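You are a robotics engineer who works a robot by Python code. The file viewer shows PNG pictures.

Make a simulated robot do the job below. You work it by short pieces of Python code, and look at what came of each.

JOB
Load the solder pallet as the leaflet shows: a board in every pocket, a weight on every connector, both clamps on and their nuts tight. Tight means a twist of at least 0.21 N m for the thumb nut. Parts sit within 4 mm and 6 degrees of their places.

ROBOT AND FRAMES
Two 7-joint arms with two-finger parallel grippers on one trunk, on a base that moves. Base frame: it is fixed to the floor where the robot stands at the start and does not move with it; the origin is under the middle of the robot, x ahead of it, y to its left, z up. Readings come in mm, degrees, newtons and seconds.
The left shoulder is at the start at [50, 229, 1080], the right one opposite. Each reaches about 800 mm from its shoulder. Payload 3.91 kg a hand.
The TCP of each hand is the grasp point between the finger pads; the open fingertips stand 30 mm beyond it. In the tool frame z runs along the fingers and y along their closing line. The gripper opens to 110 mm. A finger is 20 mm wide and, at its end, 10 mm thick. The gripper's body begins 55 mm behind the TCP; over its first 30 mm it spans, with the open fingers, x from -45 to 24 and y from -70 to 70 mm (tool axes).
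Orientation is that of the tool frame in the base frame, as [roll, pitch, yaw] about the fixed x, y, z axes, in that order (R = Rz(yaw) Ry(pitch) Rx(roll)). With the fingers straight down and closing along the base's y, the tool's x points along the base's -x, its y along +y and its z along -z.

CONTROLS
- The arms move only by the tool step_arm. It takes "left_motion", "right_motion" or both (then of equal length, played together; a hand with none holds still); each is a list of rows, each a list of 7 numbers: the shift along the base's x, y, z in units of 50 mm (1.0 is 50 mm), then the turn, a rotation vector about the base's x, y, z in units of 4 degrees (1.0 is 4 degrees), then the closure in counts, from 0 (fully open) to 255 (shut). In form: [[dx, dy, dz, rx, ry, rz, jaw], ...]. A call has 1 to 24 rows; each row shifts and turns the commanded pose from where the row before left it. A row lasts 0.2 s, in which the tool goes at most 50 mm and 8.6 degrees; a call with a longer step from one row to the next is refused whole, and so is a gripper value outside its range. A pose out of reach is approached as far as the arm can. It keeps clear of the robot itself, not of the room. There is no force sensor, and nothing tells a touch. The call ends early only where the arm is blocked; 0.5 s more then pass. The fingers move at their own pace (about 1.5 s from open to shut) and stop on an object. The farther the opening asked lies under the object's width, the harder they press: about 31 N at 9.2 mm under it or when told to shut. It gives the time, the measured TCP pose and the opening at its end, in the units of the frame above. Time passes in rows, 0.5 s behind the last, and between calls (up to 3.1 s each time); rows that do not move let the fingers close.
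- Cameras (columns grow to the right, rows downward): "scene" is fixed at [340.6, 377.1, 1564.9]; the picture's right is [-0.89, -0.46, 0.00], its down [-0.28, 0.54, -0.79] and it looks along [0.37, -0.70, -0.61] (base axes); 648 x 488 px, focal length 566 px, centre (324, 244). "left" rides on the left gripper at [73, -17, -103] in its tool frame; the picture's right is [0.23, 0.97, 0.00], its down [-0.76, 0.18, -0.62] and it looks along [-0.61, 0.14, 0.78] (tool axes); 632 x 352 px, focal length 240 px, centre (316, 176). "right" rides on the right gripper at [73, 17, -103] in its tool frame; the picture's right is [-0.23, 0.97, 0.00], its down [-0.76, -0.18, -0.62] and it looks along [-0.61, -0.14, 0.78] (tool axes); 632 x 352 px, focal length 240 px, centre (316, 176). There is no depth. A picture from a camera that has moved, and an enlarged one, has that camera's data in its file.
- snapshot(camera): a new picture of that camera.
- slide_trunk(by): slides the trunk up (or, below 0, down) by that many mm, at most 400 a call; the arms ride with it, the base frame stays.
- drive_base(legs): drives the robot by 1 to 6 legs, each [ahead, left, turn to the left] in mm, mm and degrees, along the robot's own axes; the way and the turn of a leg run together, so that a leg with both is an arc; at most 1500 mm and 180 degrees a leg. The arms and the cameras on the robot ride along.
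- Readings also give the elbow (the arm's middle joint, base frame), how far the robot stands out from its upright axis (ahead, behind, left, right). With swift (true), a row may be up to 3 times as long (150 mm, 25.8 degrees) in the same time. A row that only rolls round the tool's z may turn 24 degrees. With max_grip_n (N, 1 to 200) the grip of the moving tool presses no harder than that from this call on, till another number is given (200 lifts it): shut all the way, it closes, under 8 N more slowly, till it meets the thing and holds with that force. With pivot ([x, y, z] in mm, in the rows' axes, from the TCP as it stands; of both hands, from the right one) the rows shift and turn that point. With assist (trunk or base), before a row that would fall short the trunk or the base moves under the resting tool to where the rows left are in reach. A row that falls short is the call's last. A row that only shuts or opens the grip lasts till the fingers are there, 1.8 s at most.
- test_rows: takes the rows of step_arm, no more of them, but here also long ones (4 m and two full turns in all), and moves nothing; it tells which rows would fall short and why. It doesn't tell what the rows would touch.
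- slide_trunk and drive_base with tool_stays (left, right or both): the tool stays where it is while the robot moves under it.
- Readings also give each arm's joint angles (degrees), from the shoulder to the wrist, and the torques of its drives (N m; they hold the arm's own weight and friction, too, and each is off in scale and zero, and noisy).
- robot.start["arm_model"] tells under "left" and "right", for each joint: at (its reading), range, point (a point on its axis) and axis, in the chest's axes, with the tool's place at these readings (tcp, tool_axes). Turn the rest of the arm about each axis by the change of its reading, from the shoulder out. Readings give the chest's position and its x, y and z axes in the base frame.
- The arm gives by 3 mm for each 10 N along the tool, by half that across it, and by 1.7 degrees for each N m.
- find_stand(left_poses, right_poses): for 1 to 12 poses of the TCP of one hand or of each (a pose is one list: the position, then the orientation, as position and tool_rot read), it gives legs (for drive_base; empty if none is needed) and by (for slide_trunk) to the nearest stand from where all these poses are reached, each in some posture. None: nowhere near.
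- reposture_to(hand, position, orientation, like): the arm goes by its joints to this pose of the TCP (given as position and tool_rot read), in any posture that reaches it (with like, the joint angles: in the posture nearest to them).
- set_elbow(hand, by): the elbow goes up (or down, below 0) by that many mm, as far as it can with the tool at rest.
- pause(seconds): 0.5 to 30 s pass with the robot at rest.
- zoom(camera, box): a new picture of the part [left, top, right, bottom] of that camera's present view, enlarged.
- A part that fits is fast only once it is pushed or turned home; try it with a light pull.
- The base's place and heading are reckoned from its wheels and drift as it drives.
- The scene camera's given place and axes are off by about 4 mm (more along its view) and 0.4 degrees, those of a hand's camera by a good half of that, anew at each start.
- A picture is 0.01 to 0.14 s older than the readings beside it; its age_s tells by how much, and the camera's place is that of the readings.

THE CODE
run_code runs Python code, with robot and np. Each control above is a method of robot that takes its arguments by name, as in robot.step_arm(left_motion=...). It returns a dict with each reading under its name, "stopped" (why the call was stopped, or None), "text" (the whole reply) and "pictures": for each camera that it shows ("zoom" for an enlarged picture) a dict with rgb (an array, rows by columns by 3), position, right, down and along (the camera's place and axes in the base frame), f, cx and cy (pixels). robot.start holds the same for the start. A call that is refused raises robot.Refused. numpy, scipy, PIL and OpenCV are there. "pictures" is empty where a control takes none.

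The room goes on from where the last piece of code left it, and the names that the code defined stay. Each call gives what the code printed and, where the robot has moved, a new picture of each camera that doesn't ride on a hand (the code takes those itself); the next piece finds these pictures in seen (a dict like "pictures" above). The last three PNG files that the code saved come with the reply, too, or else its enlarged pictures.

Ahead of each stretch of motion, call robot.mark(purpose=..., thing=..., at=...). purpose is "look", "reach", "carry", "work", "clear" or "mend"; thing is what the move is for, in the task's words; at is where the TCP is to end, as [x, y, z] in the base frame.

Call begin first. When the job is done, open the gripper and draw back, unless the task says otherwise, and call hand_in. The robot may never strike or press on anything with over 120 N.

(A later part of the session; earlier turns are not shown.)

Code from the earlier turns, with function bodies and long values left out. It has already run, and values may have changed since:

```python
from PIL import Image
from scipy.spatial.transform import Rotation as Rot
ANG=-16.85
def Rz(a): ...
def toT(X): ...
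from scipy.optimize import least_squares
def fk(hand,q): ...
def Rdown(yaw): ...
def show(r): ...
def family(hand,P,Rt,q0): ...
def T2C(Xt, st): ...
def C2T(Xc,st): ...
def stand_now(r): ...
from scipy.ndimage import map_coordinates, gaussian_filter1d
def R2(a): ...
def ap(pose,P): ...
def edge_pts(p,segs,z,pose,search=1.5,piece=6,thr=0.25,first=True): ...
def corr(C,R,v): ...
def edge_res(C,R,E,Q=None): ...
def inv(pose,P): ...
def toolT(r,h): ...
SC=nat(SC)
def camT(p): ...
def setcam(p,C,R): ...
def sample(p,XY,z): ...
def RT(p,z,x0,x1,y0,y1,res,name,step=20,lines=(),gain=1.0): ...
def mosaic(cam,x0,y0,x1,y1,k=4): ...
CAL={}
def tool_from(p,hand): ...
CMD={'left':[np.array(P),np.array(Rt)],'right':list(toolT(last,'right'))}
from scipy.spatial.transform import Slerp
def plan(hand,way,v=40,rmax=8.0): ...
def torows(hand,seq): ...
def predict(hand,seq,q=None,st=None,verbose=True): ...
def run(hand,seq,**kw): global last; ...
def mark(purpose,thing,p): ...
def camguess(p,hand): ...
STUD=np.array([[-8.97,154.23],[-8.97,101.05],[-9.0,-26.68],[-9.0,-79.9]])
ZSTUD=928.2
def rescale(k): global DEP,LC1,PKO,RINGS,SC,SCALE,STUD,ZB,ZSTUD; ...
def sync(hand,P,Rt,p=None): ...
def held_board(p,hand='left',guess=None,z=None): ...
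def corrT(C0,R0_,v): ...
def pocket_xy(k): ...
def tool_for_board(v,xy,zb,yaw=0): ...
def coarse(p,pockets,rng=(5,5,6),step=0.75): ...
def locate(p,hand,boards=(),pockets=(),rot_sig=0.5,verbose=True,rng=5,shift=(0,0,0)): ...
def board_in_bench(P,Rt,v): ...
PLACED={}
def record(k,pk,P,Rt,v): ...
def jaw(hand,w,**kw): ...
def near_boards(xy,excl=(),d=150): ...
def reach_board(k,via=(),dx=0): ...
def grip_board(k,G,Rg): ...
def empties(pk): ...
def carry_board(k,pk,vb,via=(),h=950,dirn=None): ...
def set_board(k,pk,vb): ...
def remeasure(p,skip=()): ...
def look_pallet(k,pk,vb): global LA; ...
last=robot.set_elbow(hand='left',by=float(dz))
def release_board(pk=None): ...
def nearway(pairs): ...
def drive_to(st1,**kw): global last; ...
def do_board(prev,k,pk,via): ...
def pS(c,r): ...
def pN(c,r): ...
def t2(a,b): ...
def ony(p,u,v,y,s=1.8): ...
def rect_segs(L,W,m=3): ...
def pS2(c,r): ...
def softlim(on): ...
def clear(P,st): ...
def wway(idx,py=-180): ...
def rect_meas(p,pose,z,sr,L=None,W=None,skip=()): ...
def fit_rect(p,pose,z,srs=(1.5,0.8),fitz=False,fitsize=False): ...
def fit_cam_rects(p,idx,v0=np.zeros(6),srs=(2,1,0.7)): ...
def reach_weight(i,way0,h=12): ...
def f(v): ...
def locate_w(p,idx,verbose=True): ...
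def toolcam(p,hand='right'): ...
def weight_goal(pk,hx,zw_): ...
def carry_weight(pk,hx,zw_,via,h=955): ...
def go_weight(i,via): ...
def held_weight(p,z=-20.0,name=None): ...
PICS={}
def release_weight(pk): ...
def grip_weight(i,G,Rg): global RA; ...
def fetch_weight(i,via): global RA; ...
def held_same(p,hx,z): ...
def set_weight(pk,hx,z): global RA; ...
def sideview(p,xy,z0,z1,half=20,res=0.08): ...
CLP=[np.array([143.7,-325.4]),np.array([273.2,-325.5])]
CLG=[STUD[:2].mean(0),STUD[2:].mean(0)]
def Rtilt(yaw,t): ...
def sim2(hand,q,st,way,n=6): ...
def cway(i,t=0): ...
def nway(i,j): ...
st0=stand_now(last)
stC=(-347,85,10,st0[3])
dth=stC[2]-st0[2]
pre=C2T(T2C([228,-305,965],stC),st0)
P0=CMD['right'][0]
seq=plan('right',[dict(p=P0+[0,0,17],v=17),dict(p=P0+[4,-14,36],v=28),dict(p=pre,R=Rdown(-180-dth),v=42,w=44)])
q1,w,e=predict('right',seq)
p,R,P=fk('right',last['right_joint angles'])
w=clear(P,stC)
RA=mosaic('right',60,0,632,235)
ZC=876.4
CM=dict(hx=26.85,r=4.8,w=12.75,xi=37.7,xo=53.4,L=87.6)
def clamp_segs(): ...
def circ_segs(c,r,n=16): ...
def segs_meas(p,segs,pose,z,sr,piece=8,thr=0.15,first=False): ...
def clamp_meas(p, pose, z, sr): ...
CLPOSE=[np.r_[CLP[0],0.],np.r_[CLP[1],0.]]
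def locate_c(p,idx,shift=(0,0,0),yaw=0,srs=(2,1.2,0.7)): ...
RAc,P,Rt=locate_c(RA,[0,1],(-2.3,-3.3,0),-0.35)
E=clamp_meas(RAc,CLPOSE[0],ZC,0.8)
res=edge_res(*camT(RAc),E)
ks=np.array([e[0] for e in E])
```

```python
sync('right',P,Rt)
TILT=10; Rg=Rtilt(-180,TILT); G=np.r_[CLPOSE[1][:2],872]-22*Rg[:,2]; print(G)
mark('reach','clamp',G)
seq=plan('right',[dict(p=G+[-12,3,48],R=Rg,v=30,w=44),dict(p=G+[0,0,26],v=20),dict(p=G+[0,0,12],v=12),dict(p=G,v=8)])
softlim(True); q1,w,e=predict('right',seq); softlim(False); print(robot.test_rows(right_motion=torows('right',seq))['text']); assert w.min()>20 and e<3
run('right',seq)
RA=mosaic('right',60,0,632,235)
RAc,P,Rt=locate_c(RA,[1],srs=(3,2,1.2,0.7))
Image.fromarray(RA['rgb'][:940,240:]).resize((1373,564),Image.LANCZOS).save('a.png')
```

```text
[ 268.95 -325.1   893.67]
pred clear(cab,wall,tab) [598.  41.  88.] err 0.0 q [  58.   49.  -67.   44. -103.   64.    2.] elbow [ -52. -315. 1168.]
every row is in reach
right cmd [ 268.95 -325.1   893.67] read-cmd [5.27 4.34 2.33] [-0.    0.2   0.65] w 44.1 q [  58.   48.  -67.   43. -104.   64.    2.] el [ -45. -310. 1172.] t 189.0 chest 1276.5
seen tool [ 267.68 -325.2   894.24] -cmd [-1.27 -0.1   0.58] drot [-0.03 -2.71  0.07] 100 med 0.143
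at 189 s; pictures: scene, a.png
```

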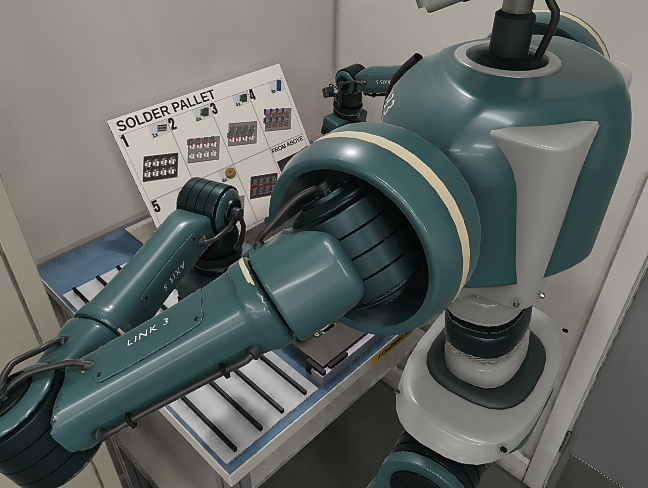

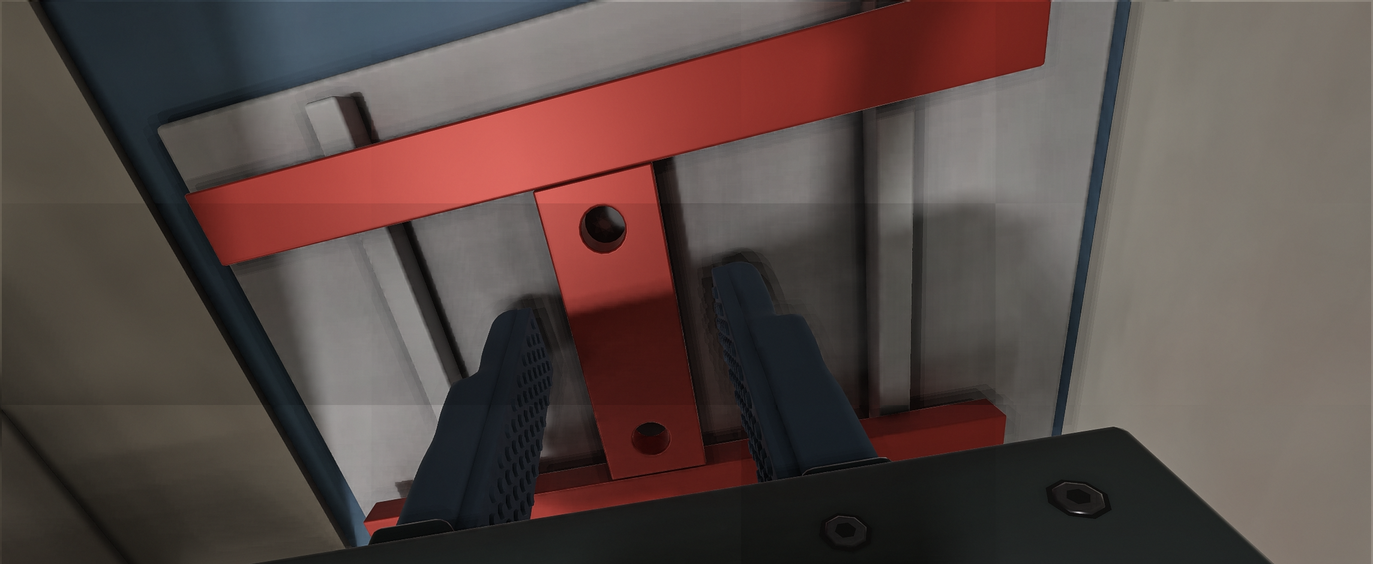

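```python
CM.update(t=9.5,L=87.5,xo=53.4,xi=37.75,w=12.8,r=4.9)
def chroma_meas(p,segs,sr,piece=7):
    """segs: (a,b,outward n,z); red inside"""
    C,R=camT(p); out=[]; ts=np.arange(-sr-0.6,sr+0.6,0.05)
    for k,(a,b,n,z) in enumerate(segs):
        a,b,n=[np.array(v,float) for v in (a,b,n)]; m=max(1,int(round(np.linalg.norm(b-a)/piece)))
        for i in range(m):
            Q=a+(b-a)*((i+np.linspace(0,1,20))/m)[:,None]
            v,ok=sample(p,Q[:,None,:]+ts[None,:,None]*n,z)
            if not ok.all(): continue
            pr=v.mean(0); c=(pr[:,0]-pr[:,1:].mean(1))
            rel=c/(pr[:,0]+4)
            if rel[:8].mean()<0.35 or rel[-8:].mean()>0.25: continue
            g=gaussian_filter1d(c,3,order=1); g[:8]=0; g[-8:]=0
            j0=np.argmin(gaussian_filter1d(rel,3,order=1)[8:-8])+8
            lo=max(8,j0-10); j=lo+np.argmin(g[lo:min(j0+6,len(g)-8)])
            X=Q.mean(0)+ts[j]*n; d=(np.r_[X,z]-C)@R; out.append((k,Q.mean(0),n,z,d/d[2]))
    return out
def hole_meas(p,c,z,r,sr):
    """rim of a hole: the first strong change going inward from the top face"""
    return segs_meas(p,circ_segs(np.zeros(2),r,20),(c[0],c[1],0),z,sr,first=True,thr=0.3)
def clamp_meas0(p,sr):
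    """clamp frame: top face z=0"""
    C=camT(p)[0]; S=[]
    for a,b,n in clamp_segs():
        side=(C[:2]-(np.array(a)+b)/2)@np.array(n)*CM['t']/C[2]
        if -0.1<side<0.6: S.append((a,a,n,0)); continue
        S.append((a,b,n,-CM['t'] if side>0 else 0))
    E=[e for e in chroma_meas(p,S,sr) if S[e[0]][0] is not S[e[0]][1]]
    H=hole_meas(p,(CM['hx'],0),0,CM['r'],min(sr,1.5))+hole_meas(p,(-CM['hx'],0),0,CM['r'],min(sr,1.5))
    return E,H
def held_clamp(p,v0,tilt,name=None,rot_sig=1.0,srs=(3,1.5,0.8)):
    """pose v of the (untilted) tool frame in the clamp's frame"""
    c,Rc=CAL['right']; F=Rtilt(180,tilt); C0=F@c; R0_=F@Rc; v=np.array(v0,float)
    for sr in srs:
        q=setcam(p,*corrT(C0,R0_,v)); E,H=clamp_meas0(q,sr)
        ks=np.array([e[0] for e in E])
        def f(w):
            E2=[(e[0],e[1],e[2],e[3]-w[6]*(e[3]<0),e[4]) for e in E]; cam=corrT(C0,R0_,w)
            return np.r_[edge_res(*cam,E2),edge_res(*cam,H)-w[7],(w[3:6]-v0[3:6])*(0.6 if sr>2 else 0.1)/rot_sig,w[6]*0.3,w[7]*0.1]
        r=least_squares(f,np.r_[v,0,0],loss='soft_l1' if sr>2 else 'cauchy',f_scale=0.15); v=r.x[:6]
    q=setcam(p,*corrT(C0,R0_,v)); res=r.fun[:len(E)]
    print('tool in clamp',v,'dt',round(r.x[6],2),'dr',round(r.x[7],2),'n',len(E),len(H),'med',np.median(abs(res)).round(3),np.median(abs(r.fun[len(E):len(E)+len(H)])).round(3))
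    if name:
        print('   by edge',np.array([np.median(res[ks==k]) if (ks==k).any() else np.nan for k in range(12)]))
        RT(q,0,-60,60,-95,95,0.15,name,10,gain=1.3,lines=[(a,b) for a,b,n in clamp_segs()+circ_segs(np.array([CM['hx'],0]),CM['r'])+circ_segs(np.array([-CM['hx'],0]),CM['r'])])
    return v,q
vc,q=held_clamp(RA,np.r_[G-np.r_[CLPOSE[1][:2],ZC],0,0,0],TILT,'a.png')
```

```text
tool in clamp [-4.37  0.15 16.35  0.09 -0.17  0.04] dt 0.45 dr 0.28 n 57 40 med 0.041 0.083
   by edge [-0.05  0.   -0.05 -0.03  0.05 -0.27   nan   nan -0.02 -0.52  0.04 -0.7 ]
at 189 s; pictures: a.png
```

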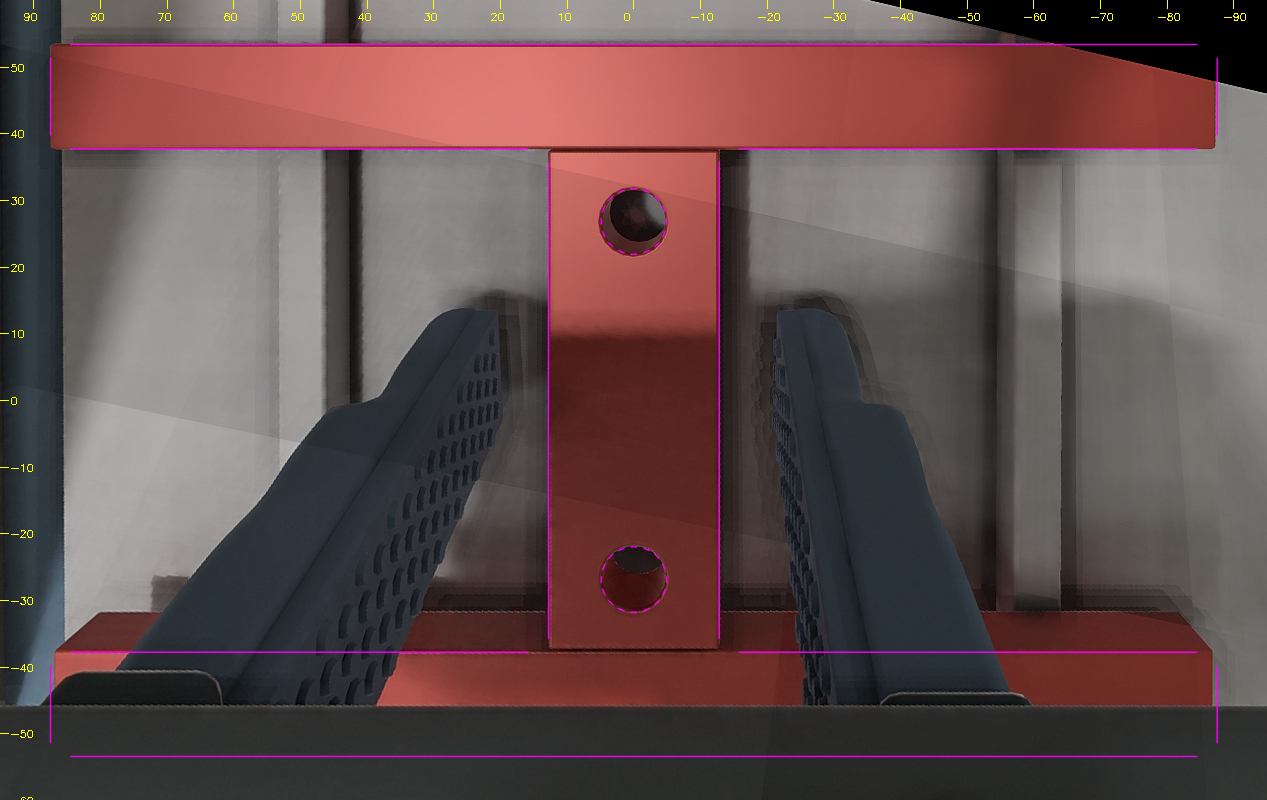

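```python
CM.update(t=10.0,L=87.3,r=5.1)
Pseen=np.r_[CLPOSE[1][:2],ZC]+vc[:3]; print(Pseen-CMD['right'][0]); CMD['right'][0]=Pseen
run('right',[(CMD['right'][0],CMD['right'][1],255.)],max_grip_n=32)
RA=mosaic('right',60,0,632,235)
vc,q=held_clamp(RA,vc,TILT,'a.png')
P0=CMD['right'][0]
seq=plan('right',[dict(p=P0+[0,0,14],v=12),dict(p=P0+[-10,0,45],v=22),dict(p=[195,-322,968],v=28)])
softlim(True); q1,w,e=predict('right',seq)
stN=(-420,150,10,1276); st0=stand_now(last)
p,R,P=fk('right',q1); print('ride',np.min([clear(P,tuple(np.array(st0)+(np.array(stN)-st0)*a)) for a in np.linspace(0,1,6)],0),C2T(p,stN))
g=CLG[1]
print(sim2('right',q1,stN,[[60,-130,972,-120,10],[*g,968,-90,10],[*g,930,-90,10]])[1:])
softlim(False)
```

```text
[-0.55  0.15 -0.92]
right cmd [ 268.4  -324.95  892.75] read-cmd [5.37 3.94 2.95] [-0.1   0.2   0.53] w 25.5 q [  58.   48.  -67.   43. -104.   64.    2.] el [ -46. -312. 1171.] t 189.7 chest 1276.5
tool in clamp [-4.67 -0.24 16.52  0.01  0.24  0.02] dt -0.65 dr 0.08 n 58 40 med 0.016 0.046
   by edge [-0.06 -0.   -0.05 -0.01 -0.   -0.02   nan   nan -0.03 -0.06  0.02 -0.06]
pred clear(cab,wall,tab) [598.   3.  97.] err 0.0 q [  56.   70.  -66.   80. -103.   70.   18.] elbow [-125. -391. 1214.]
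ride [569.75   2.86 161.63] [ 140.3  -254.91  967.5 ]
(array([526.,  54., 124.]), np.float64(0.0), array([  50.,   68.,  -74.,   85., -107.,   68.,  -33.]), array([  55.,   74.,  -67.,  119., -100.,   73.,   12.]))
at 190 s; pictures: scene, a.png
```

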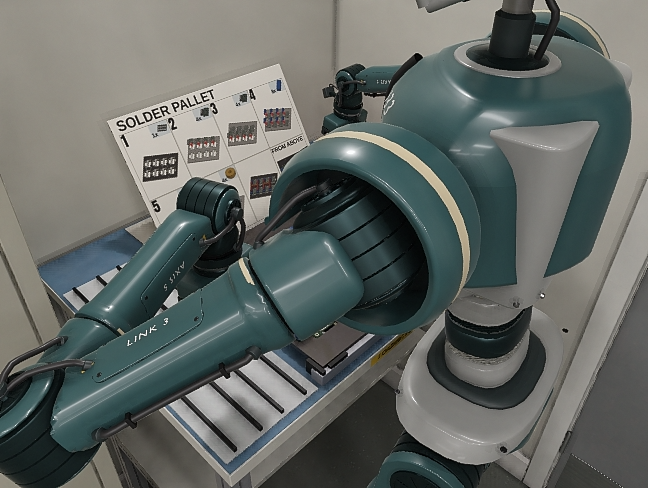

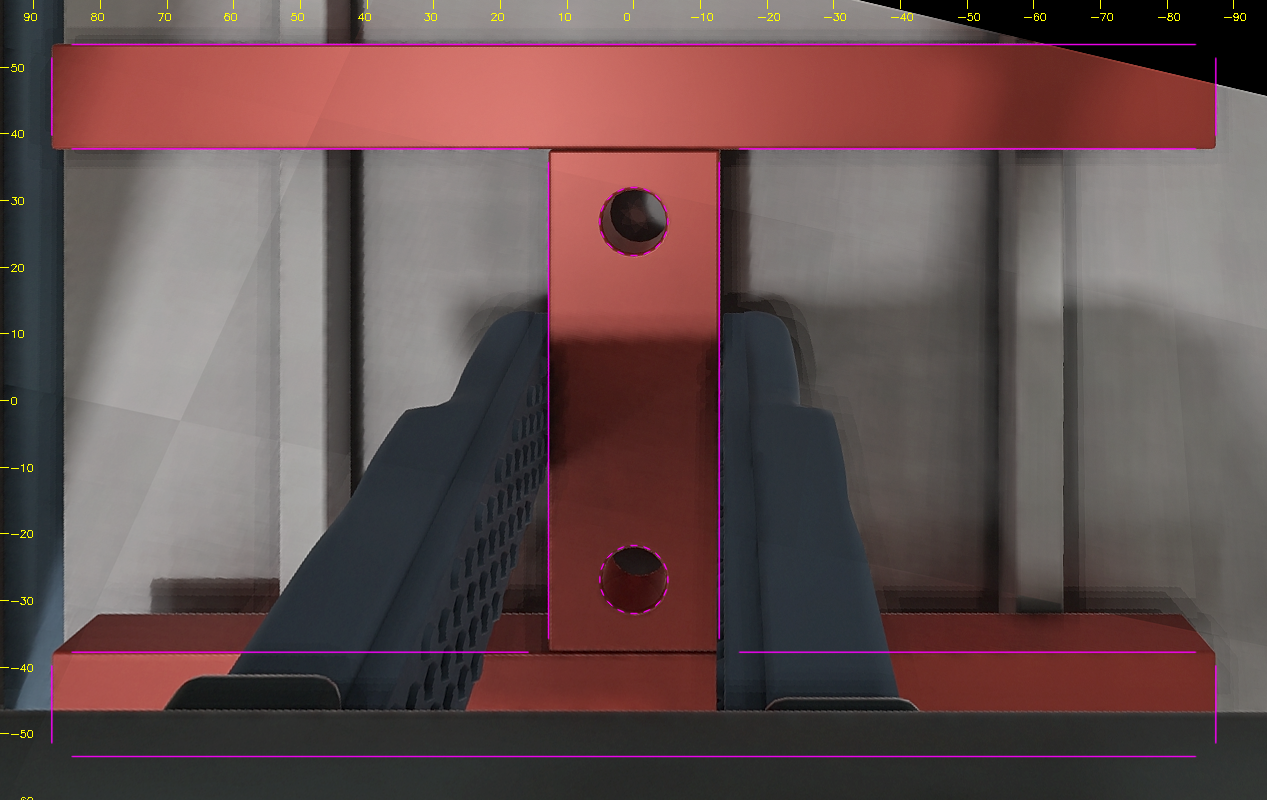

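```python
CM.update(t=9.4)
mark('carry','clamp',[*CLG[1],930])
run('right',plan('right',[dict(p=P0+[0,0,12],v=11),dict(p=P0+[-12,0,38],v=20)]))
seq=plan('right',[dict(p=[195,-322,960],v=28)])
st=stand_now(last)
fam=family('right',T2C(toT(last['right_position']),st),Rz(-st[2])@CMD['right'][1],last['right_joint angles'])
softlim(True)
for k,qq,e in [f for f in fam if C2T(f[2],st)[2]<toT(last['right_elbow'])[2]][::2]:
    print(k,qq.round(0),C2T(e,st).round(0)); predict('right',seq,qq)
softlim(False)
RA=mosaic('right',60,0,632,235)
vc,q=held_clamp(RA,vc,TILT)
Image.fromarray(RA['rgb'][:940,240:]).resize((1144,470),Image.LANCZOS).save('a.png')
```

```text
right cmd [ 256.4  -324.95  930.75] read-cmd [6.76 3.76 4.15] [-0.1   0.2   0.53] w 25.5 q [  59.   54.  -67.   55. -104.   68.    8.] el [ -59. -339. 1190.] t 190.7 chest 1276.5
1 [  57.   53.  -61.   54. -108.   71.    6.] [ -65. -334. 1177.]
pred clear(cab,wall,tab) [598.   5. 135.] err 0.0 q [  50.   69.  -60.   80. -105.   71.   18.] elbow [-126. -389. 1202.]
3 [  52.   51.  -48.   54. -115.   74.    5.] [ -68. -327. 1159.]
pred clear(cab,wall,tab) [598.  10. 135.] err 0.0 q [  41.   66.  -46.   80. -110.   75.   16.] elbow [-130. -384. 1181.]
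5 [  47.   48.  -37.   54. -123.   78.    3.] [ -70. -318. 1142.]
pred clear(cab,wall,tab) [598.  19. 133.] err 0.0 q [  33.   62.  -31.   80. -116.   80.   14.] elbow [-134. -375. 1155.]
7 [  44.   44.  -25.   54. -132.   82.   -0.] [ -70. -305. 1124.]
pred clear(cab,wall,tab) [598.  36. 111.] err 0.0 q [  27.   55.  -18.   80. -124.   87.   10.] elbow [-136. -358. 1123.]
9 [  42.   39.  -14.   54. -141.   86.   -4.] [ -68. -289. 1109.]
pred clear(cab,wall,tab) [598.  61.  90.] err 0.0 q [  24.   47.   -6.   80. -134.   93.    5.] elbow [-133. -333. 1092.]
11 [  41.   34.   -3.   54. -150.   88.   -8.] [ -65. -269. 1096.]
pred clear(cab,wall,tab) [598.  85.  72.] err 0.0 q [  24.   39.    5.   80. -145.   99.   -2.] elbow [-127. -301. 1066.]
13 [  41.   29.    7.   54. -161.   91.  -13.] [ -59. -248. 1087.]
pred clear(cab,wall,tab) [598.  85.  57.] err 0.0 q [  26.   31.   14.   80. -156.  103.   -9.] elbow [-117. -267. 1048.]
tool in clamp [-4.69 -0.21 16.54 -0.01  0.21  0.02] dt -0.05 dr 0.09 n 64 40 med 0.022 0.051
at 191 s; pictures: scene, a.png
```

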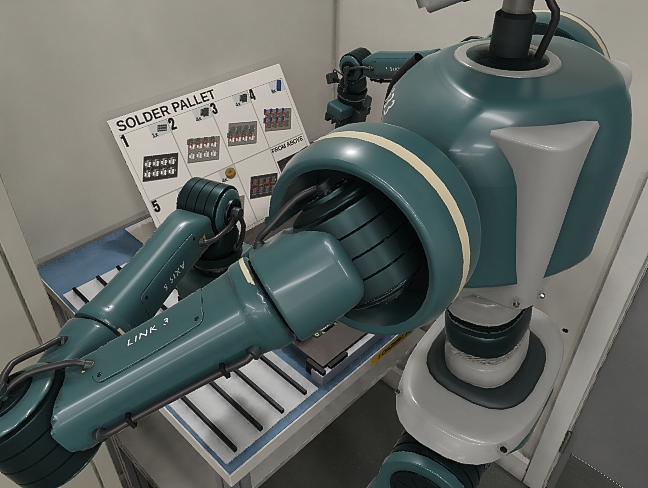

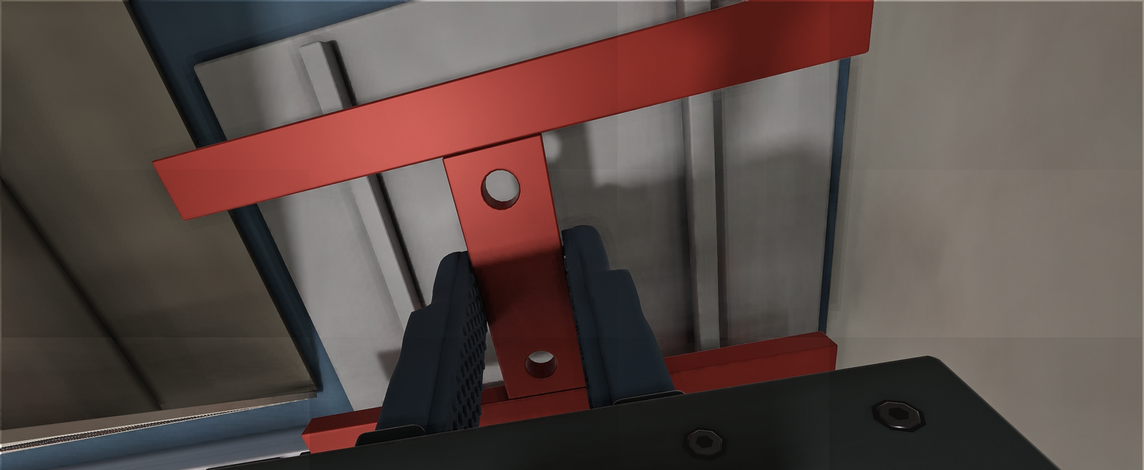

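```python
last=robot.set_elbow(hand='right',by=-72); show(last)
softlim(True); q1,w,e=predict('right',seq); softlim(False); assert w.min()>30
run('right',seq)
stN=(-431,137,11,last['chest position'][2])
try: drive_to(stN)
except RuntimeError as ex: print('drive stopped')
print(CMD['right'][0],toT(last['right_position']))
RA=mosaic('right',20,0,632,235)
Image.fromarray(RA['rgb'][:940,80:]).resize((1144,440),Image.LANCZOS).save('a.png')
```

```text
left T [-92.14 306.16 999.4 ] rot [-180.0, -0.4, -1.9] w 35.0 q [50.0, 51.3, -69.0, 135.6, -115.4, 98.8, 83.6] elbowT [-216.25  574.5  1154.7 ]
right T [ 262.52 -321.48  934.  ] rot [180.0, -9.7, -16.4] w 25.5 q [42.2, 42.4, -21.3, 54.7, -134.6, 83.0, -1.2] elbowT [ -70.51 -301.36 1120.6 ]
t 192.3 stop None baseT [-357.78   93.11] 9.0 out [623.0, 295.0, 525.0, 561.0] chest z 1278.4
pred clear(cab,wall,tab) [598.  44. 105.] err 0.0 q [  26.   53.  -13.   79. -128.   89.    8.] elbow [-135. -350. 1114.]
right cmd [ 195. -322.  960.] read-cmd [5.96 1.62 4.9 ] [-0.1   0.2   0.33] w 25.5 q [  27.   52.  -15.   79. -128.   89.    9.] el [-127. -354. 1118.] t 193.4 chest 1278.3
leg [-64.5  55.9   2. ]
left T [-170.33  359.06 1000.2 ] rot [-179.9, -0.3, 0.1] w 35.0 q [50.0, 51.3, -69.0, 135.6, -115.4, 98.8, 83.6] elbowT [-304.86  626.97 1157.2 ]
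right T [ 142.65 -257.9   962.3 ] rot [180.0, -9.8, -14.4] w 25.5 q [27.1, 52.5, -15.2, 78.8, -127.5, 88.7, 8.7] elbowT [-184.85 -301.92 1120.1 ]
t 194.8 stop None baseT [-426.68  135.67] 11.0 out [562.0, 295.0, 526.0, 549.0] chest z 1277.2
[ 140.26 -259.9   960.  ] [ 142.65 -257.9   962.3 ]
at 195 s; pictures: scene, a.png
```

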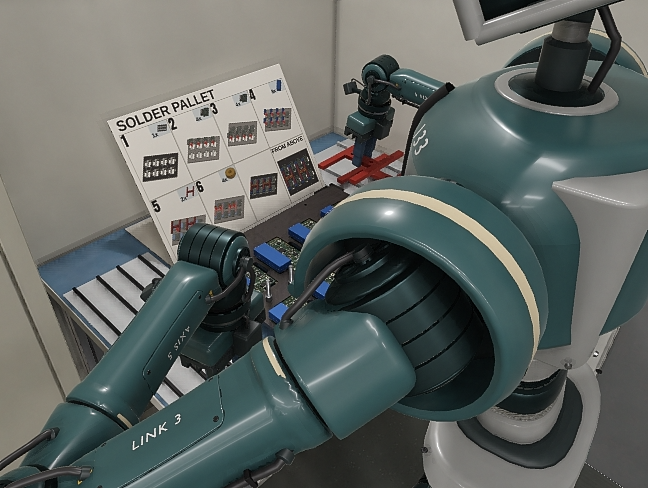

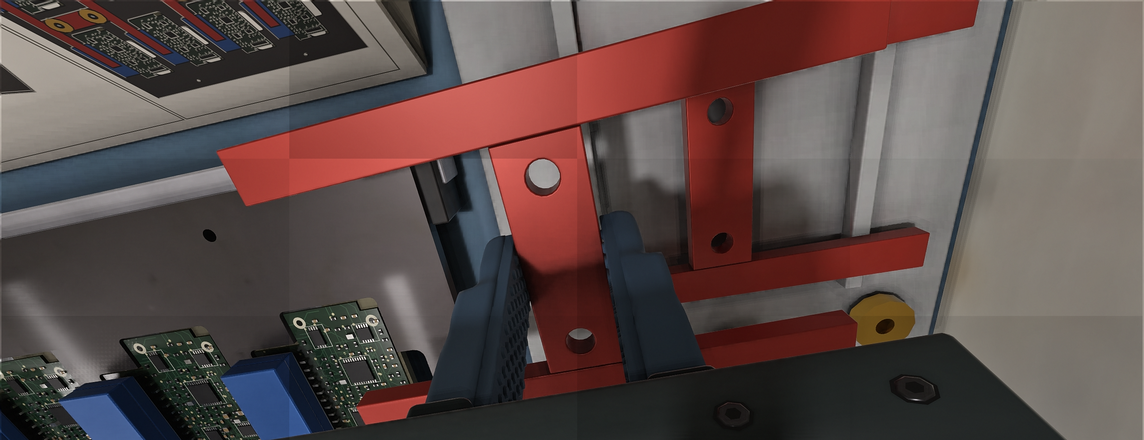

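```python
ALLB=list(PLACED.values())
RAc,P,Rt=locate(RA,'right',boards=ALLB,rng=7,rot_sig=1)
vc,q=held_clamp(RA,vc,TILT,srs=(1.5,0.8))
assert RAc['med']<0.05 and RAc['n']>=18
sync('right',P,Rt)
STUD[:,0]=-9.0; STUD[2:,1]+=0.1
def clamp_goal(i,ztop,vc,tilt):
    g=STUD[2*i:2*i+2].mean(0); D=Rot.from_rotvec(np.radians(vc[3:6])).as_matrix()
    return np.r_[g,ztop]+Rz(90)@vc[:3],Rz(90)@D@Rtilt(180,tilt)
Pp,Rp=clamp_goal(1,943.5,vc,TILT); print(Pp)
P0,R0_=CMD['right']; sl=Slerp([0,1],Rot.from_matrix([R0_,Rp]))
mark('carry','clamp',clamp_goal(1,913,vc,TILT)[0])
seq=plan('right',[dict(p=[100,-205,967],R=sl(0.22).as_matrix(),v=30),dict(p=np.r_[Pp[:2]+[8,-10],967],R=sl(0.97).as_matrix(),v=35),dict(p=Pp,R=Rp,v=10)])
softlim(True); q1,w,e=predict('right',seq); softlim(False); assert w.min()>30 and e<2
run('right',seq)
def look_clamp(i,vc,tilt,name='a.png'):
    global RA
    RA=mosaic('right',20,0,632,235)
    p,P,Rt=locate(RA,'right',boards=ALLB,rng=3)
    v,q=held_clamp(RA,vc,tilt,srs=(1.5,0.8))
    D=Rot.from_rotvec(np.radians(v[3:6])).as_matrix(); Rc=Rt@(D@Rtilt(180,tilt)).T; O=P-Rc@v[:3]
    H=[O+Rc@[sg*CM['hx'],0,-CM['t']] for sg in (1,-1)]
    print('  holes (underside) - studs',H[0][:2]-STUD[2*i],H[1][:2]-STUD[2*i+1],'z',round(H[0][2],2),round(H[1][2],2),'rot',np.degrees(Rot.from_matrix(Rc@Rz(-90)).as_rotvec()))
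    Image.fromarray(RA['rgb'][:940,80:]).resize((1373,527),Image.LANCZOS).save(name)
    return p,P,Rt,v,H
RAc,P,Rt,vc,H=look_clamp(1,vc,TILT)
```

```text
seen tool [ 137.89 -259.54  960.32] -cmd [-2.36  0.35  0.32] drot [0.03 0.3  0.02] rings 6 edges 0 med 0.026
tool in clamp [-4.82 -0.15 16.12  0.11  0.05 -0.01] dt 0.42 dr 0.07 n 60 40 med 0.042 0.057
[ -8.85 -58.46 959.62]
pred clear(cab,wall,tab) [530.  72. 129.] err 0.0 q [  18.   55.  -28.  117. -116.   92.  -39.] elbow [-213. -308. 1105.]
right cmd [ -8.85 -58.46 959.62] read-cmd [5.82 3.13 2.08] [0.25 0.09 0.29] w 25.5 q [  20.   54.  -30.  116. -116.   92.  -40.] el [-207. -309. 1110.] t 197.8 chest 1277.4
seen tool [ -5.47 -58.08 959.05] -cmd [ 3.38  0.38 -0.57] drot [0.29 0.15 0.02] rings 8 edges 0 med 0.037
tool in clamp [-4.74 -0.18 16.51 -0.02  0.29  0.04] dt -0.16 dr -0.04 n 65 40 med 0.041 0.066
  holes (underside) - studs [3.24 0.55] [3.22 0.53] z 933.44 932.94 rot [ 0.53  0.28 -0.02]
at 198 s; pictures: scene, a.png
```

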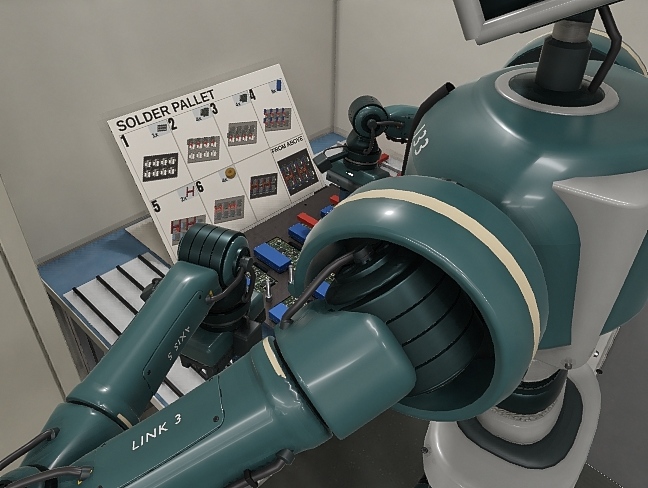

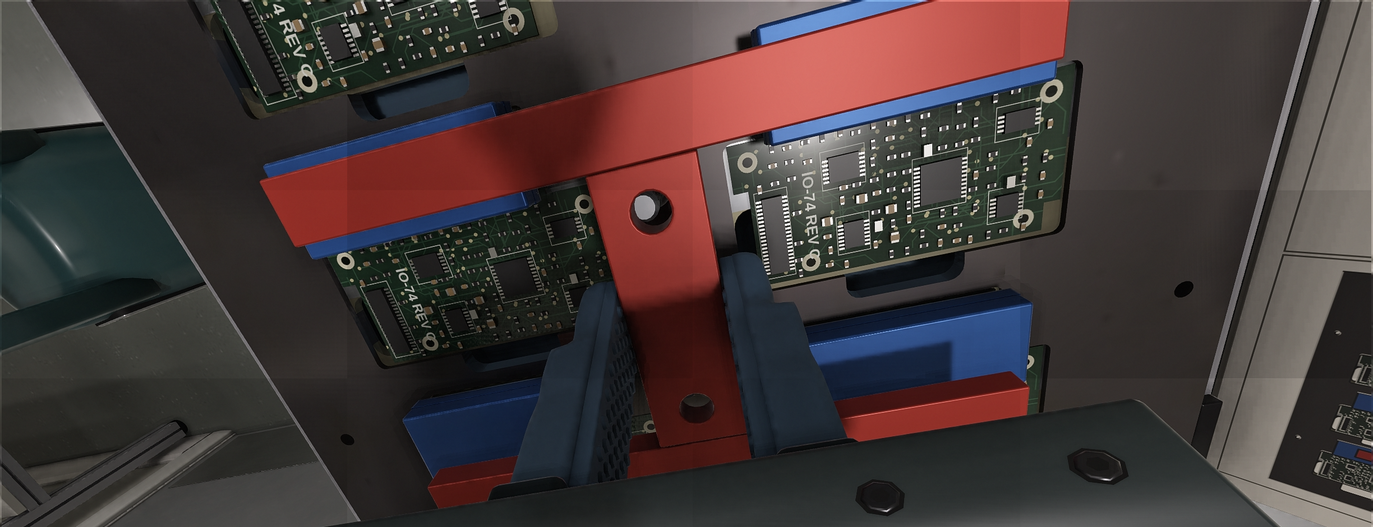

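```python
sync('right',P,Rt)
Pp,Rp=clamp_goal(1,929.6+CM['t'],vc,TILT)
run('right',plan('right',[dict(p=Pp,R=Rp,n=2)]))
RAc,P,Rt,vc,H=look_clamp(1,vc,TILT)
RT(RAc,ZSTUD,-20,2,-38,-16,0.04,'b.png',2,gain=1.3);
```

```text
right cmd [ -8.82 -58.38 955.51] read-cmd [2.46 1.62 4.09] [ 0.19 -0.08  0.4 ] w 25.5 q [  20.   54.  -31.  116. -117.   91.  -39.] el [-206. -306. 1108.] t 198.5 chest 1277.4
seen tool [ -8.42 -58.71 956.46] -cmd [ 0.4  -0.33  0.95] drot [ 0.1  -0.08 -0.06] rings 7 edges 0 med 0.027
tool in clamp [-4.73 -0.18 16.5  -0.02  0.31  0.04] dt -0.17 dr -0.04 n 66 40 med 0.042 0.087
  holes (underside) - studs [ 0.47 -0.26] [ 0.41 -0.29] z 930.62 930.5 rot [ 0.13 -0.08 -0.06]
at 199 s; pictures: scene, a.png, b.png
```

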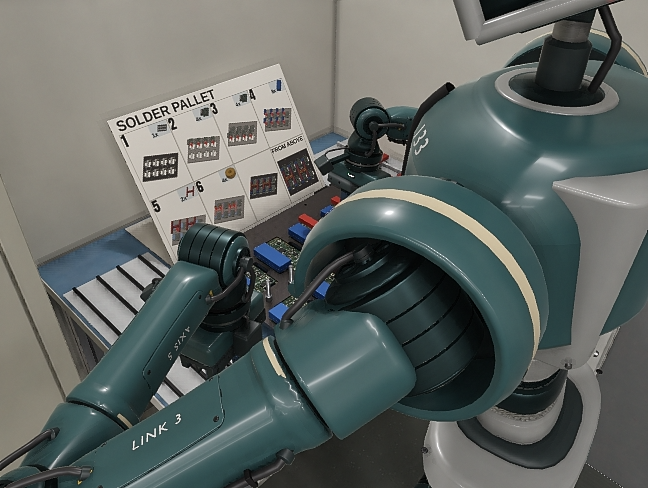

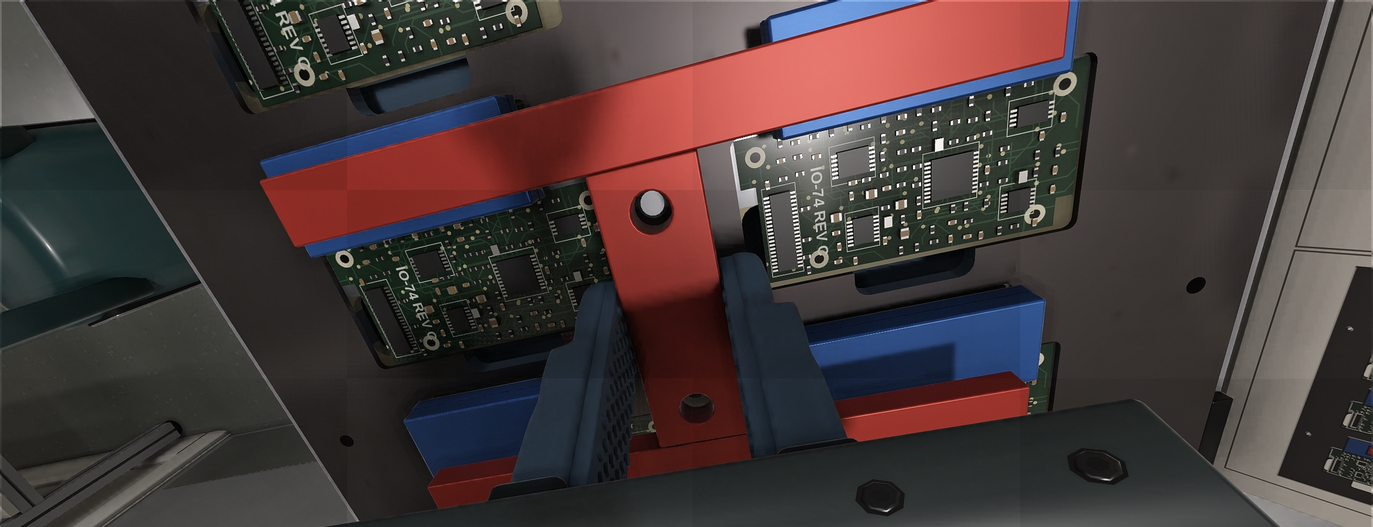

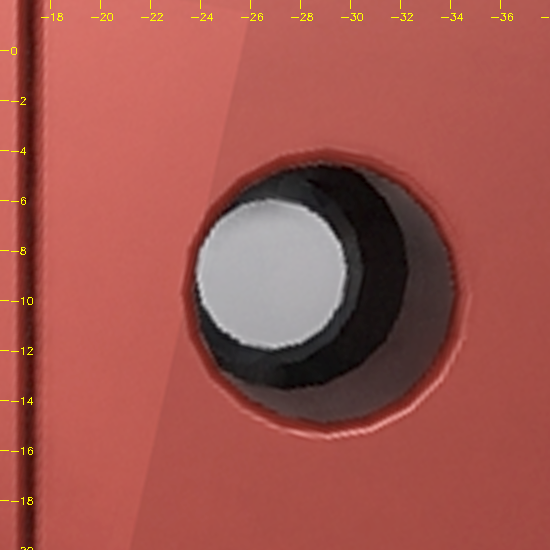

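```python
def lower_clamp(i,vc,tilt,P,Rt):
    sync('right',P,Rt)
    Pp,Rp=clamp_goal(i,922.5+CM['t'],vc,tilt)
    run('right',plan('right',[dict(p=Pp,R=Rp,v=3)]))
    RAc,P,Rt,vc,H=look_clamp(i,vc,tilt)
    assert max(H[0][2],H[1][2])<924.3
    Pp,Rp=clamp_goal(i,903.0+CM['t'],vc,tilt)
    run('right',plan('right',[dict(p=Pp+[0,0,4],R=Rp,v=7),dict(p=Pp,v=3)]))
    return look_clamp(i,vc,tilt)
RAc,P,Rt,vc,H=lower_clamp(1,vc,TILT,P,Rt)
```

```text
right cmd [ -8.82 -58.37 948.4 ] read-cmd [2.57 1.96 2.4 ] [-0.19 -0.48  0.43] w 25.5 q [  18.   53.  -30.  116. -119.   91.  -40.] el [-210. -303. 1106.] t 199.4 chest 1277.7
seen tool [ -9.01 -58.18 948.15] -cmd [-0.19  0.19 -0.26] drot [-0.32 -0.4  -0.05] rings 7 edges 0 med 0.032
tool in clamp [-4.73 -0.2  16.54 -0.    0.31  0.04] dt -0.18 dr -0.07 n 65 40 med 0.045 0.086
  holes (underside) - studs [0.01 0.06] [-0.03  0.03] z 922.03 922.33 rot [-0.32 -0.41 -0.04]
right cmd [ -8.8  -58.37 928.94] read-cmd [2.91 2.17 4.46] [0.01 0.   0.21] w 25.5 q [  17.   53.  -31.  114. -120.   89.  -41.] el [-212. -302. 1100.] t 200.4 chest 1278.0
seen tool [ -9.29 -58.24 930.77] -cmd [-0.49  0.13  1.83] drot [-0.13 -0.1  -0.03] rings 8 edges 0 med 0.036
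tool in clamp [-4.7  -0.16 16.45 -0.08  0.34  0.04] dt -0.08 dr 0.08 n 64 37 med 0.044 0.062
  holes (underside) - studs [-0.43  0.07] [-0.45  0.05] z 904.87 904.96 rot [-0.09 -0.02 -0.03]
at 200 s; pictures: scene, a.png
```

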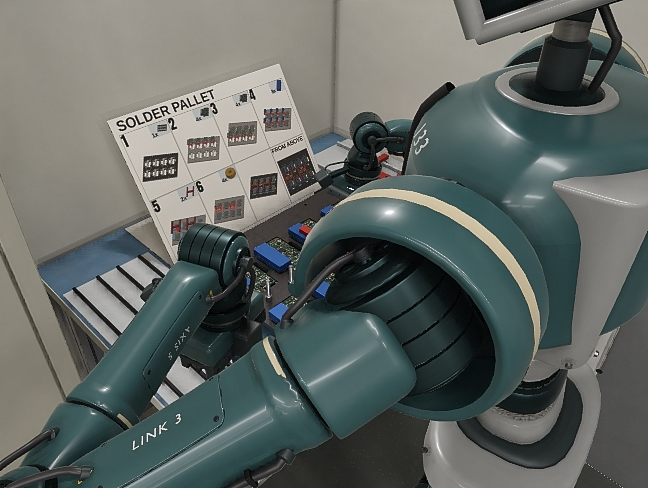

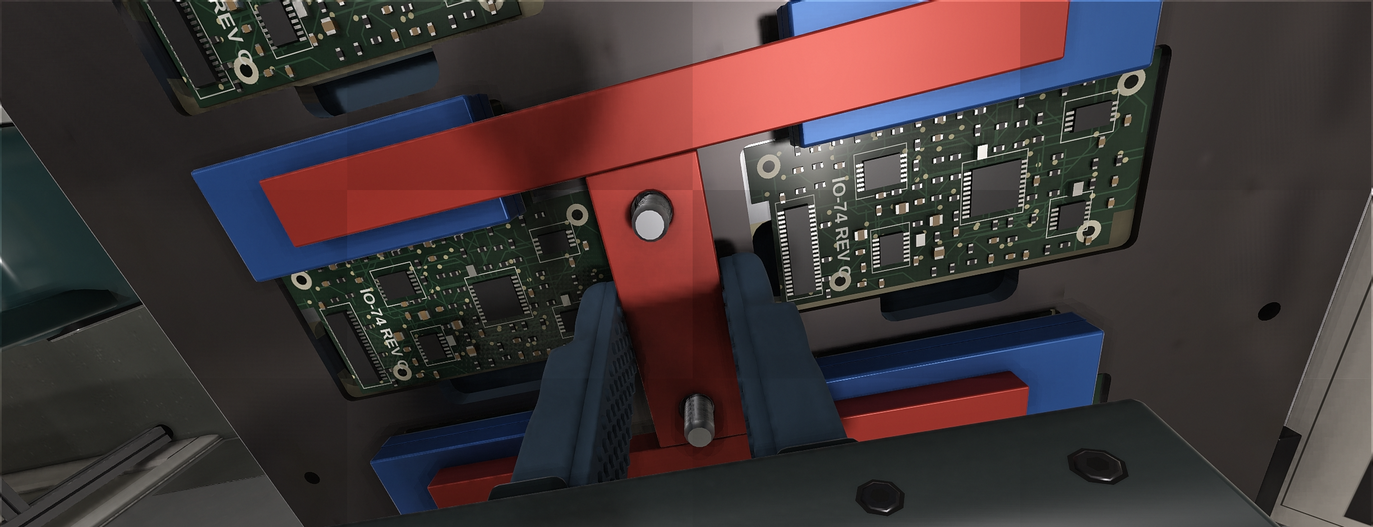

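```python
mark('clear','clamp',CMD['right'][0]+[0,0,45]); jaw('right',42)
RAc,P,Rt,v_,H=look_clamp(1,vc+[0,0,-1.5,0,0,0],TILT,'b.png'); PICS['c1']=RAc
P0,R0_=CMD['right']
Rg=Rdown(-180); G=np.r_[CLPOSE[0][:2],894]
mark('reach','clamp',G); sl=Slerp([0,1],Rot.from_matrix([R0_,Rg]))
seq=plan('right',[dict(p=P0+[0,0,20],v=18),dict(p=P0+[0,0,42],v=25),dict(p=[20,-110,975],R=sl(0.2).as_matrix(),v=40),dict(p=G+[-8,12,55],R=Rg,v=40),dict(p=G+[0,0,30],v=22),dict(p=G+[0,0,22],v=10)])
softlim(True); q1,w,e=predict('right',seq); softlim(False); assert w.min()>25 and e<2
run('right',seq)
RA=mosaic('right',60,0,632,235)
vc,q=held_clamp(RA,np.r_[CMD['right'][0]-np.r_[CLPOSE[0][:2],ZC],0,0,0],0,'a.png',srs=(4,3,1.5,0.8))
```

```text
right cmd [ -8.8  -58.37 928.94] read-cmd [2.74 1.7  3.06] [0.01 0.   0.21] w 42.5 q [  17.   53.  -32.  114. -120.   88.  -41.] el [-215. -305. 1099.] t 201.0 chest 1277.8
seen tool [ -9.29 -58.39 928.5 ] -cmd [-0.49 -0.02 -0.44] drot [-0.12 -0.02 -0.04] rings 8 edges 0 med 0.036
tool in clamp [-4.9  -0.13 13.9   0.01  0.11  0.01] dt 0.42 dr 0.06 n 62 36 med 0.045 0.06
  holes (underside) - studs [-0.41  0.03] [-0.42  0.  ] z 905.03 905.33 rot [-0.32 -0.03 -0.02]
pred clear(cab,wall,tab) [529.  67. 113.] err 0.0 q [  38.   50.  -22.   53. -128.   88.   -5.] elbow [-153. -283. 1128.]
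right cmd [ 143.47 -325.12  916.  ] read-cmd [2.09 3.11 2.  ] [0.1  0.1  0.35] w 42.5 q [  38.   50.  -22.   53. -127.   88.   -5.] el [-154. -282. 1130.] t 204.7 chest 1277.5
tool in clamp [-4.24  0.53 38.2   0.15  0.15 -0.04] dt -0.08 dr 0.1 n 77 40 med 0.03 0.138
   by edge [ 0.01 -0.87 -0.06 -0.01  0.     nan   nan -0.01  0.02  0.01  0.   -0.05]
at 205 s; pictures: scene, b.png, a.png
```

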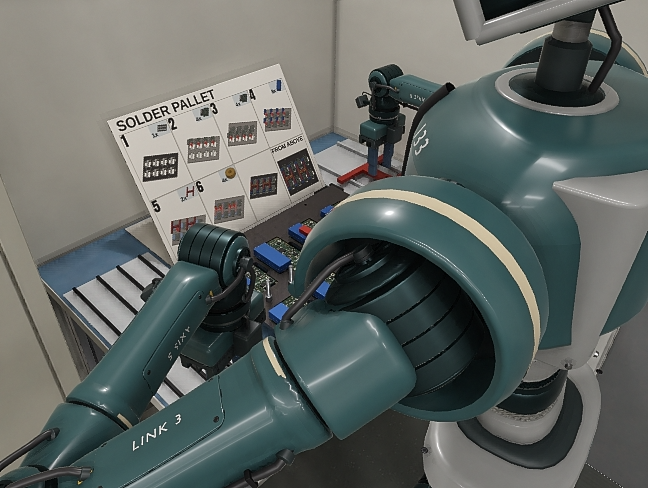

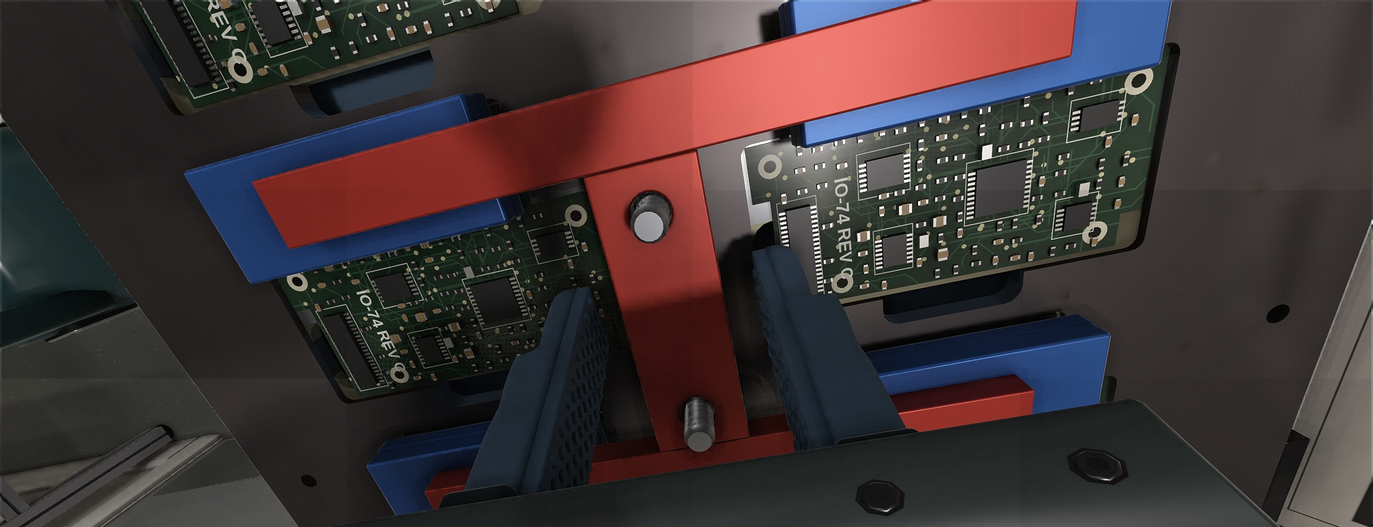

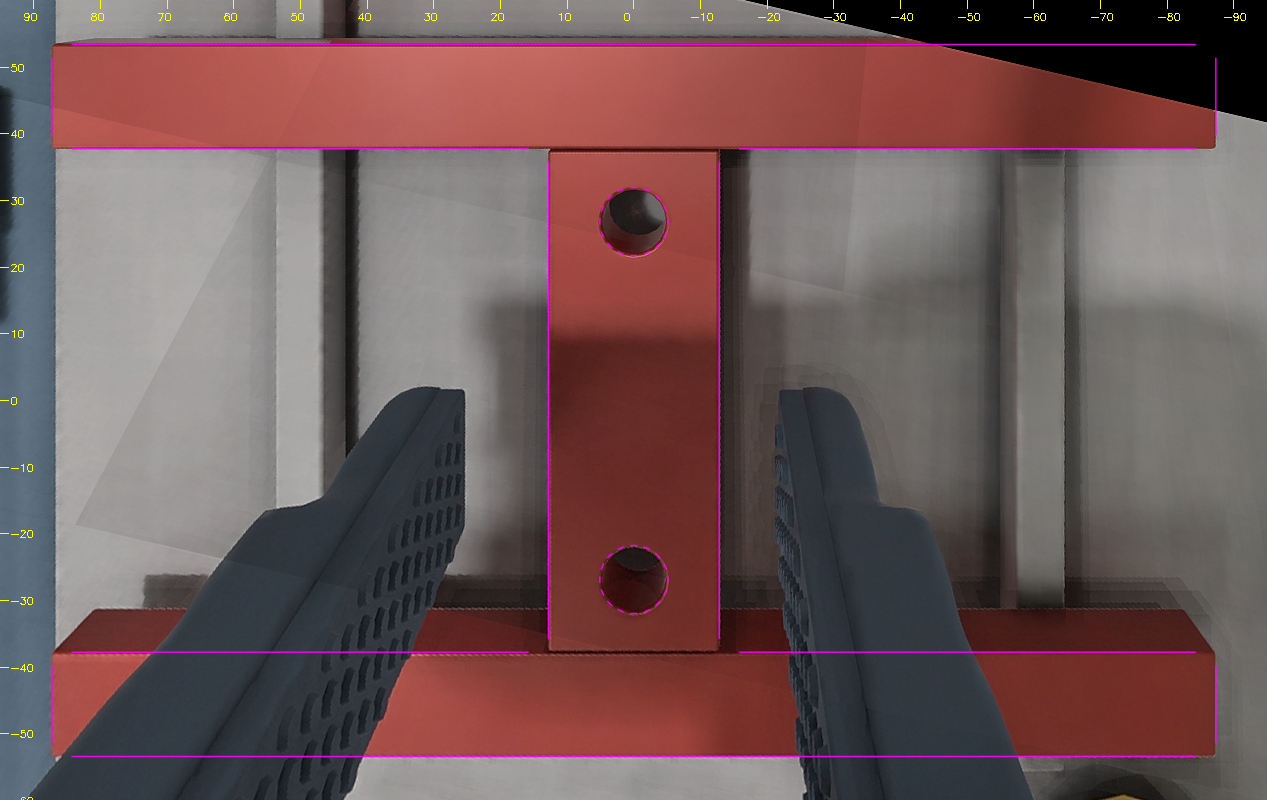

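```python
Pseen=np.r_[CLPOSE[0][:2],ZC]+vc[:3]; Rseen=Rot.from_rotvec(np.radians(vc[3:6])).as_matrix()@Rdown(180)
ANG+=0.55; ORG=np.array(last['right_position'])-Rz(ANG)@Pseen
CMD['right']=[Pseen,CMD['right'][1]]
seq=plan('right',[dict(p=G+[0,0,10],R=Rg,v=11),dict(p=G,v=6)]); seq.append((seq[-1][0],seq[-1][1],255.))
run('right',seq,max_grip_n=32)
RA=mosaic('right',60,0,632,235)
vc,q=held_clamp(RA,np.r_[0,0,17.6,0,0,0],0,'b.png')
assert 24<last['right_gripper_width']<27
Pp,Rp=clamp_goal(0,943.5,vc,0); P0,R0_=CMD['right']; sl=Slerp([0,1],Rot.from_matrix([R0_,Rp]))
mark('carry','clamp',clamp_goal(0,914,vc,0)[0])
seq=plan('right',[dict(p=P0+[0,0,13],v=12),dict(p=P0+[-5,3,45],v=24),dict(p=[112,-265,970],R=sl(0.05).as_matrix(),v=35),dict(p=[40,-20,972],R=sl(0.7).as_matrix(),v=40),dict(p=np.r_[Pp[:2]+[3,-10],970],R=Rp,v=40),dict(p=Pp,v=10)])
softlim(True); q1,w,e=predict('right',seq); softlim(False); assert w.min()>25 and e<2
run('right',seq)
RAc,P,Rt,vc,H=look_clamp(0,vc,0)
```

```text
right cmd [ 143.47 -325.12  894.  ] read-cmd [ 0.69 -1.36 -1.3 ] [ 0.1  0.1 -0.2] w 25.5 q [  40.   48.  -24.   47. -128.   85.   -7.] el [-147. -275. 1125.] t 206.3 chest 1277.5
tool in clamp [ 0.53 -0.05 16.96 -0.04  1.38  0.13] dt -1.03 dr 0.12 n 69 36 med 0.062 0.15
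   by edge [ 0.01 -0.06 -0.01 -1.36 -0.09 -1.07   nan -0.04  0.05  0.14 -0.06  0.35]
pred clear(cab,wall,tab) [305.  84.  92.] err 0.0 q [  50.   25.  -65.  103. -124.  103.  -14.] elbow [ -94. -150. 1100.]
right cmd [ -8.95 129.26 960.46] read-cmd [ 1.05 -0.93 -1.26] [-0.02  0.24 -0.14] w 25.5 q [  53.   26.  -68.  102. -122.  101.  -12.] el [ -90. -156. 1110.] t 210.2 chest 1277.1
Traceback (most recent call last):
  File "code98", line 20, in look_clamp
    p,P,Rt=locate(RA,'right',boards=ALLB,rng=3)
           ~~~~~~^^^^^^^^^^^^^^^^^^^^^^^^^^^^^^
  File "code47", line 13, in locate
    r=least_squares(lambda v:np.r_[edge_res(*corr(C0,R0_,v),E),v[:3]*0.005,v[3:]*rs/rot_sig],v,loss='soft_l1' if fs>0.2 else 'cauchy',f_scale=fs); v=r.x
  File "code47", line 13, in <lambda>
    r=least_squares(lambda v:np.r_[edge_res(*corr(C0,R0_,v),E),v[:3]*0.005,v[3:]*rs/rot_sig],v,loss='soft_l1' if fs>0.2 else 'cauchy',f_scale=fs); v=r.x
                                   ~~~~~~~~^^^^^^^^^^^^^^^^^^^
  File "code30", line 22, in edge_res
    D=np.array([e[4] for e in E])@R.T; z=np.array([e[3] for e in E])
      ~~~~~~~~~~~~~~~~~~~~~~~~~~~^~~~
ValueError: matmul: Input operand 1 has a mismatch in its core dimension 0, with gufunc signature (n?,k),(k,m?)->(n?,m?) (size 3 is different from 0)
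at 210 s; pictures: scene, b.png
```

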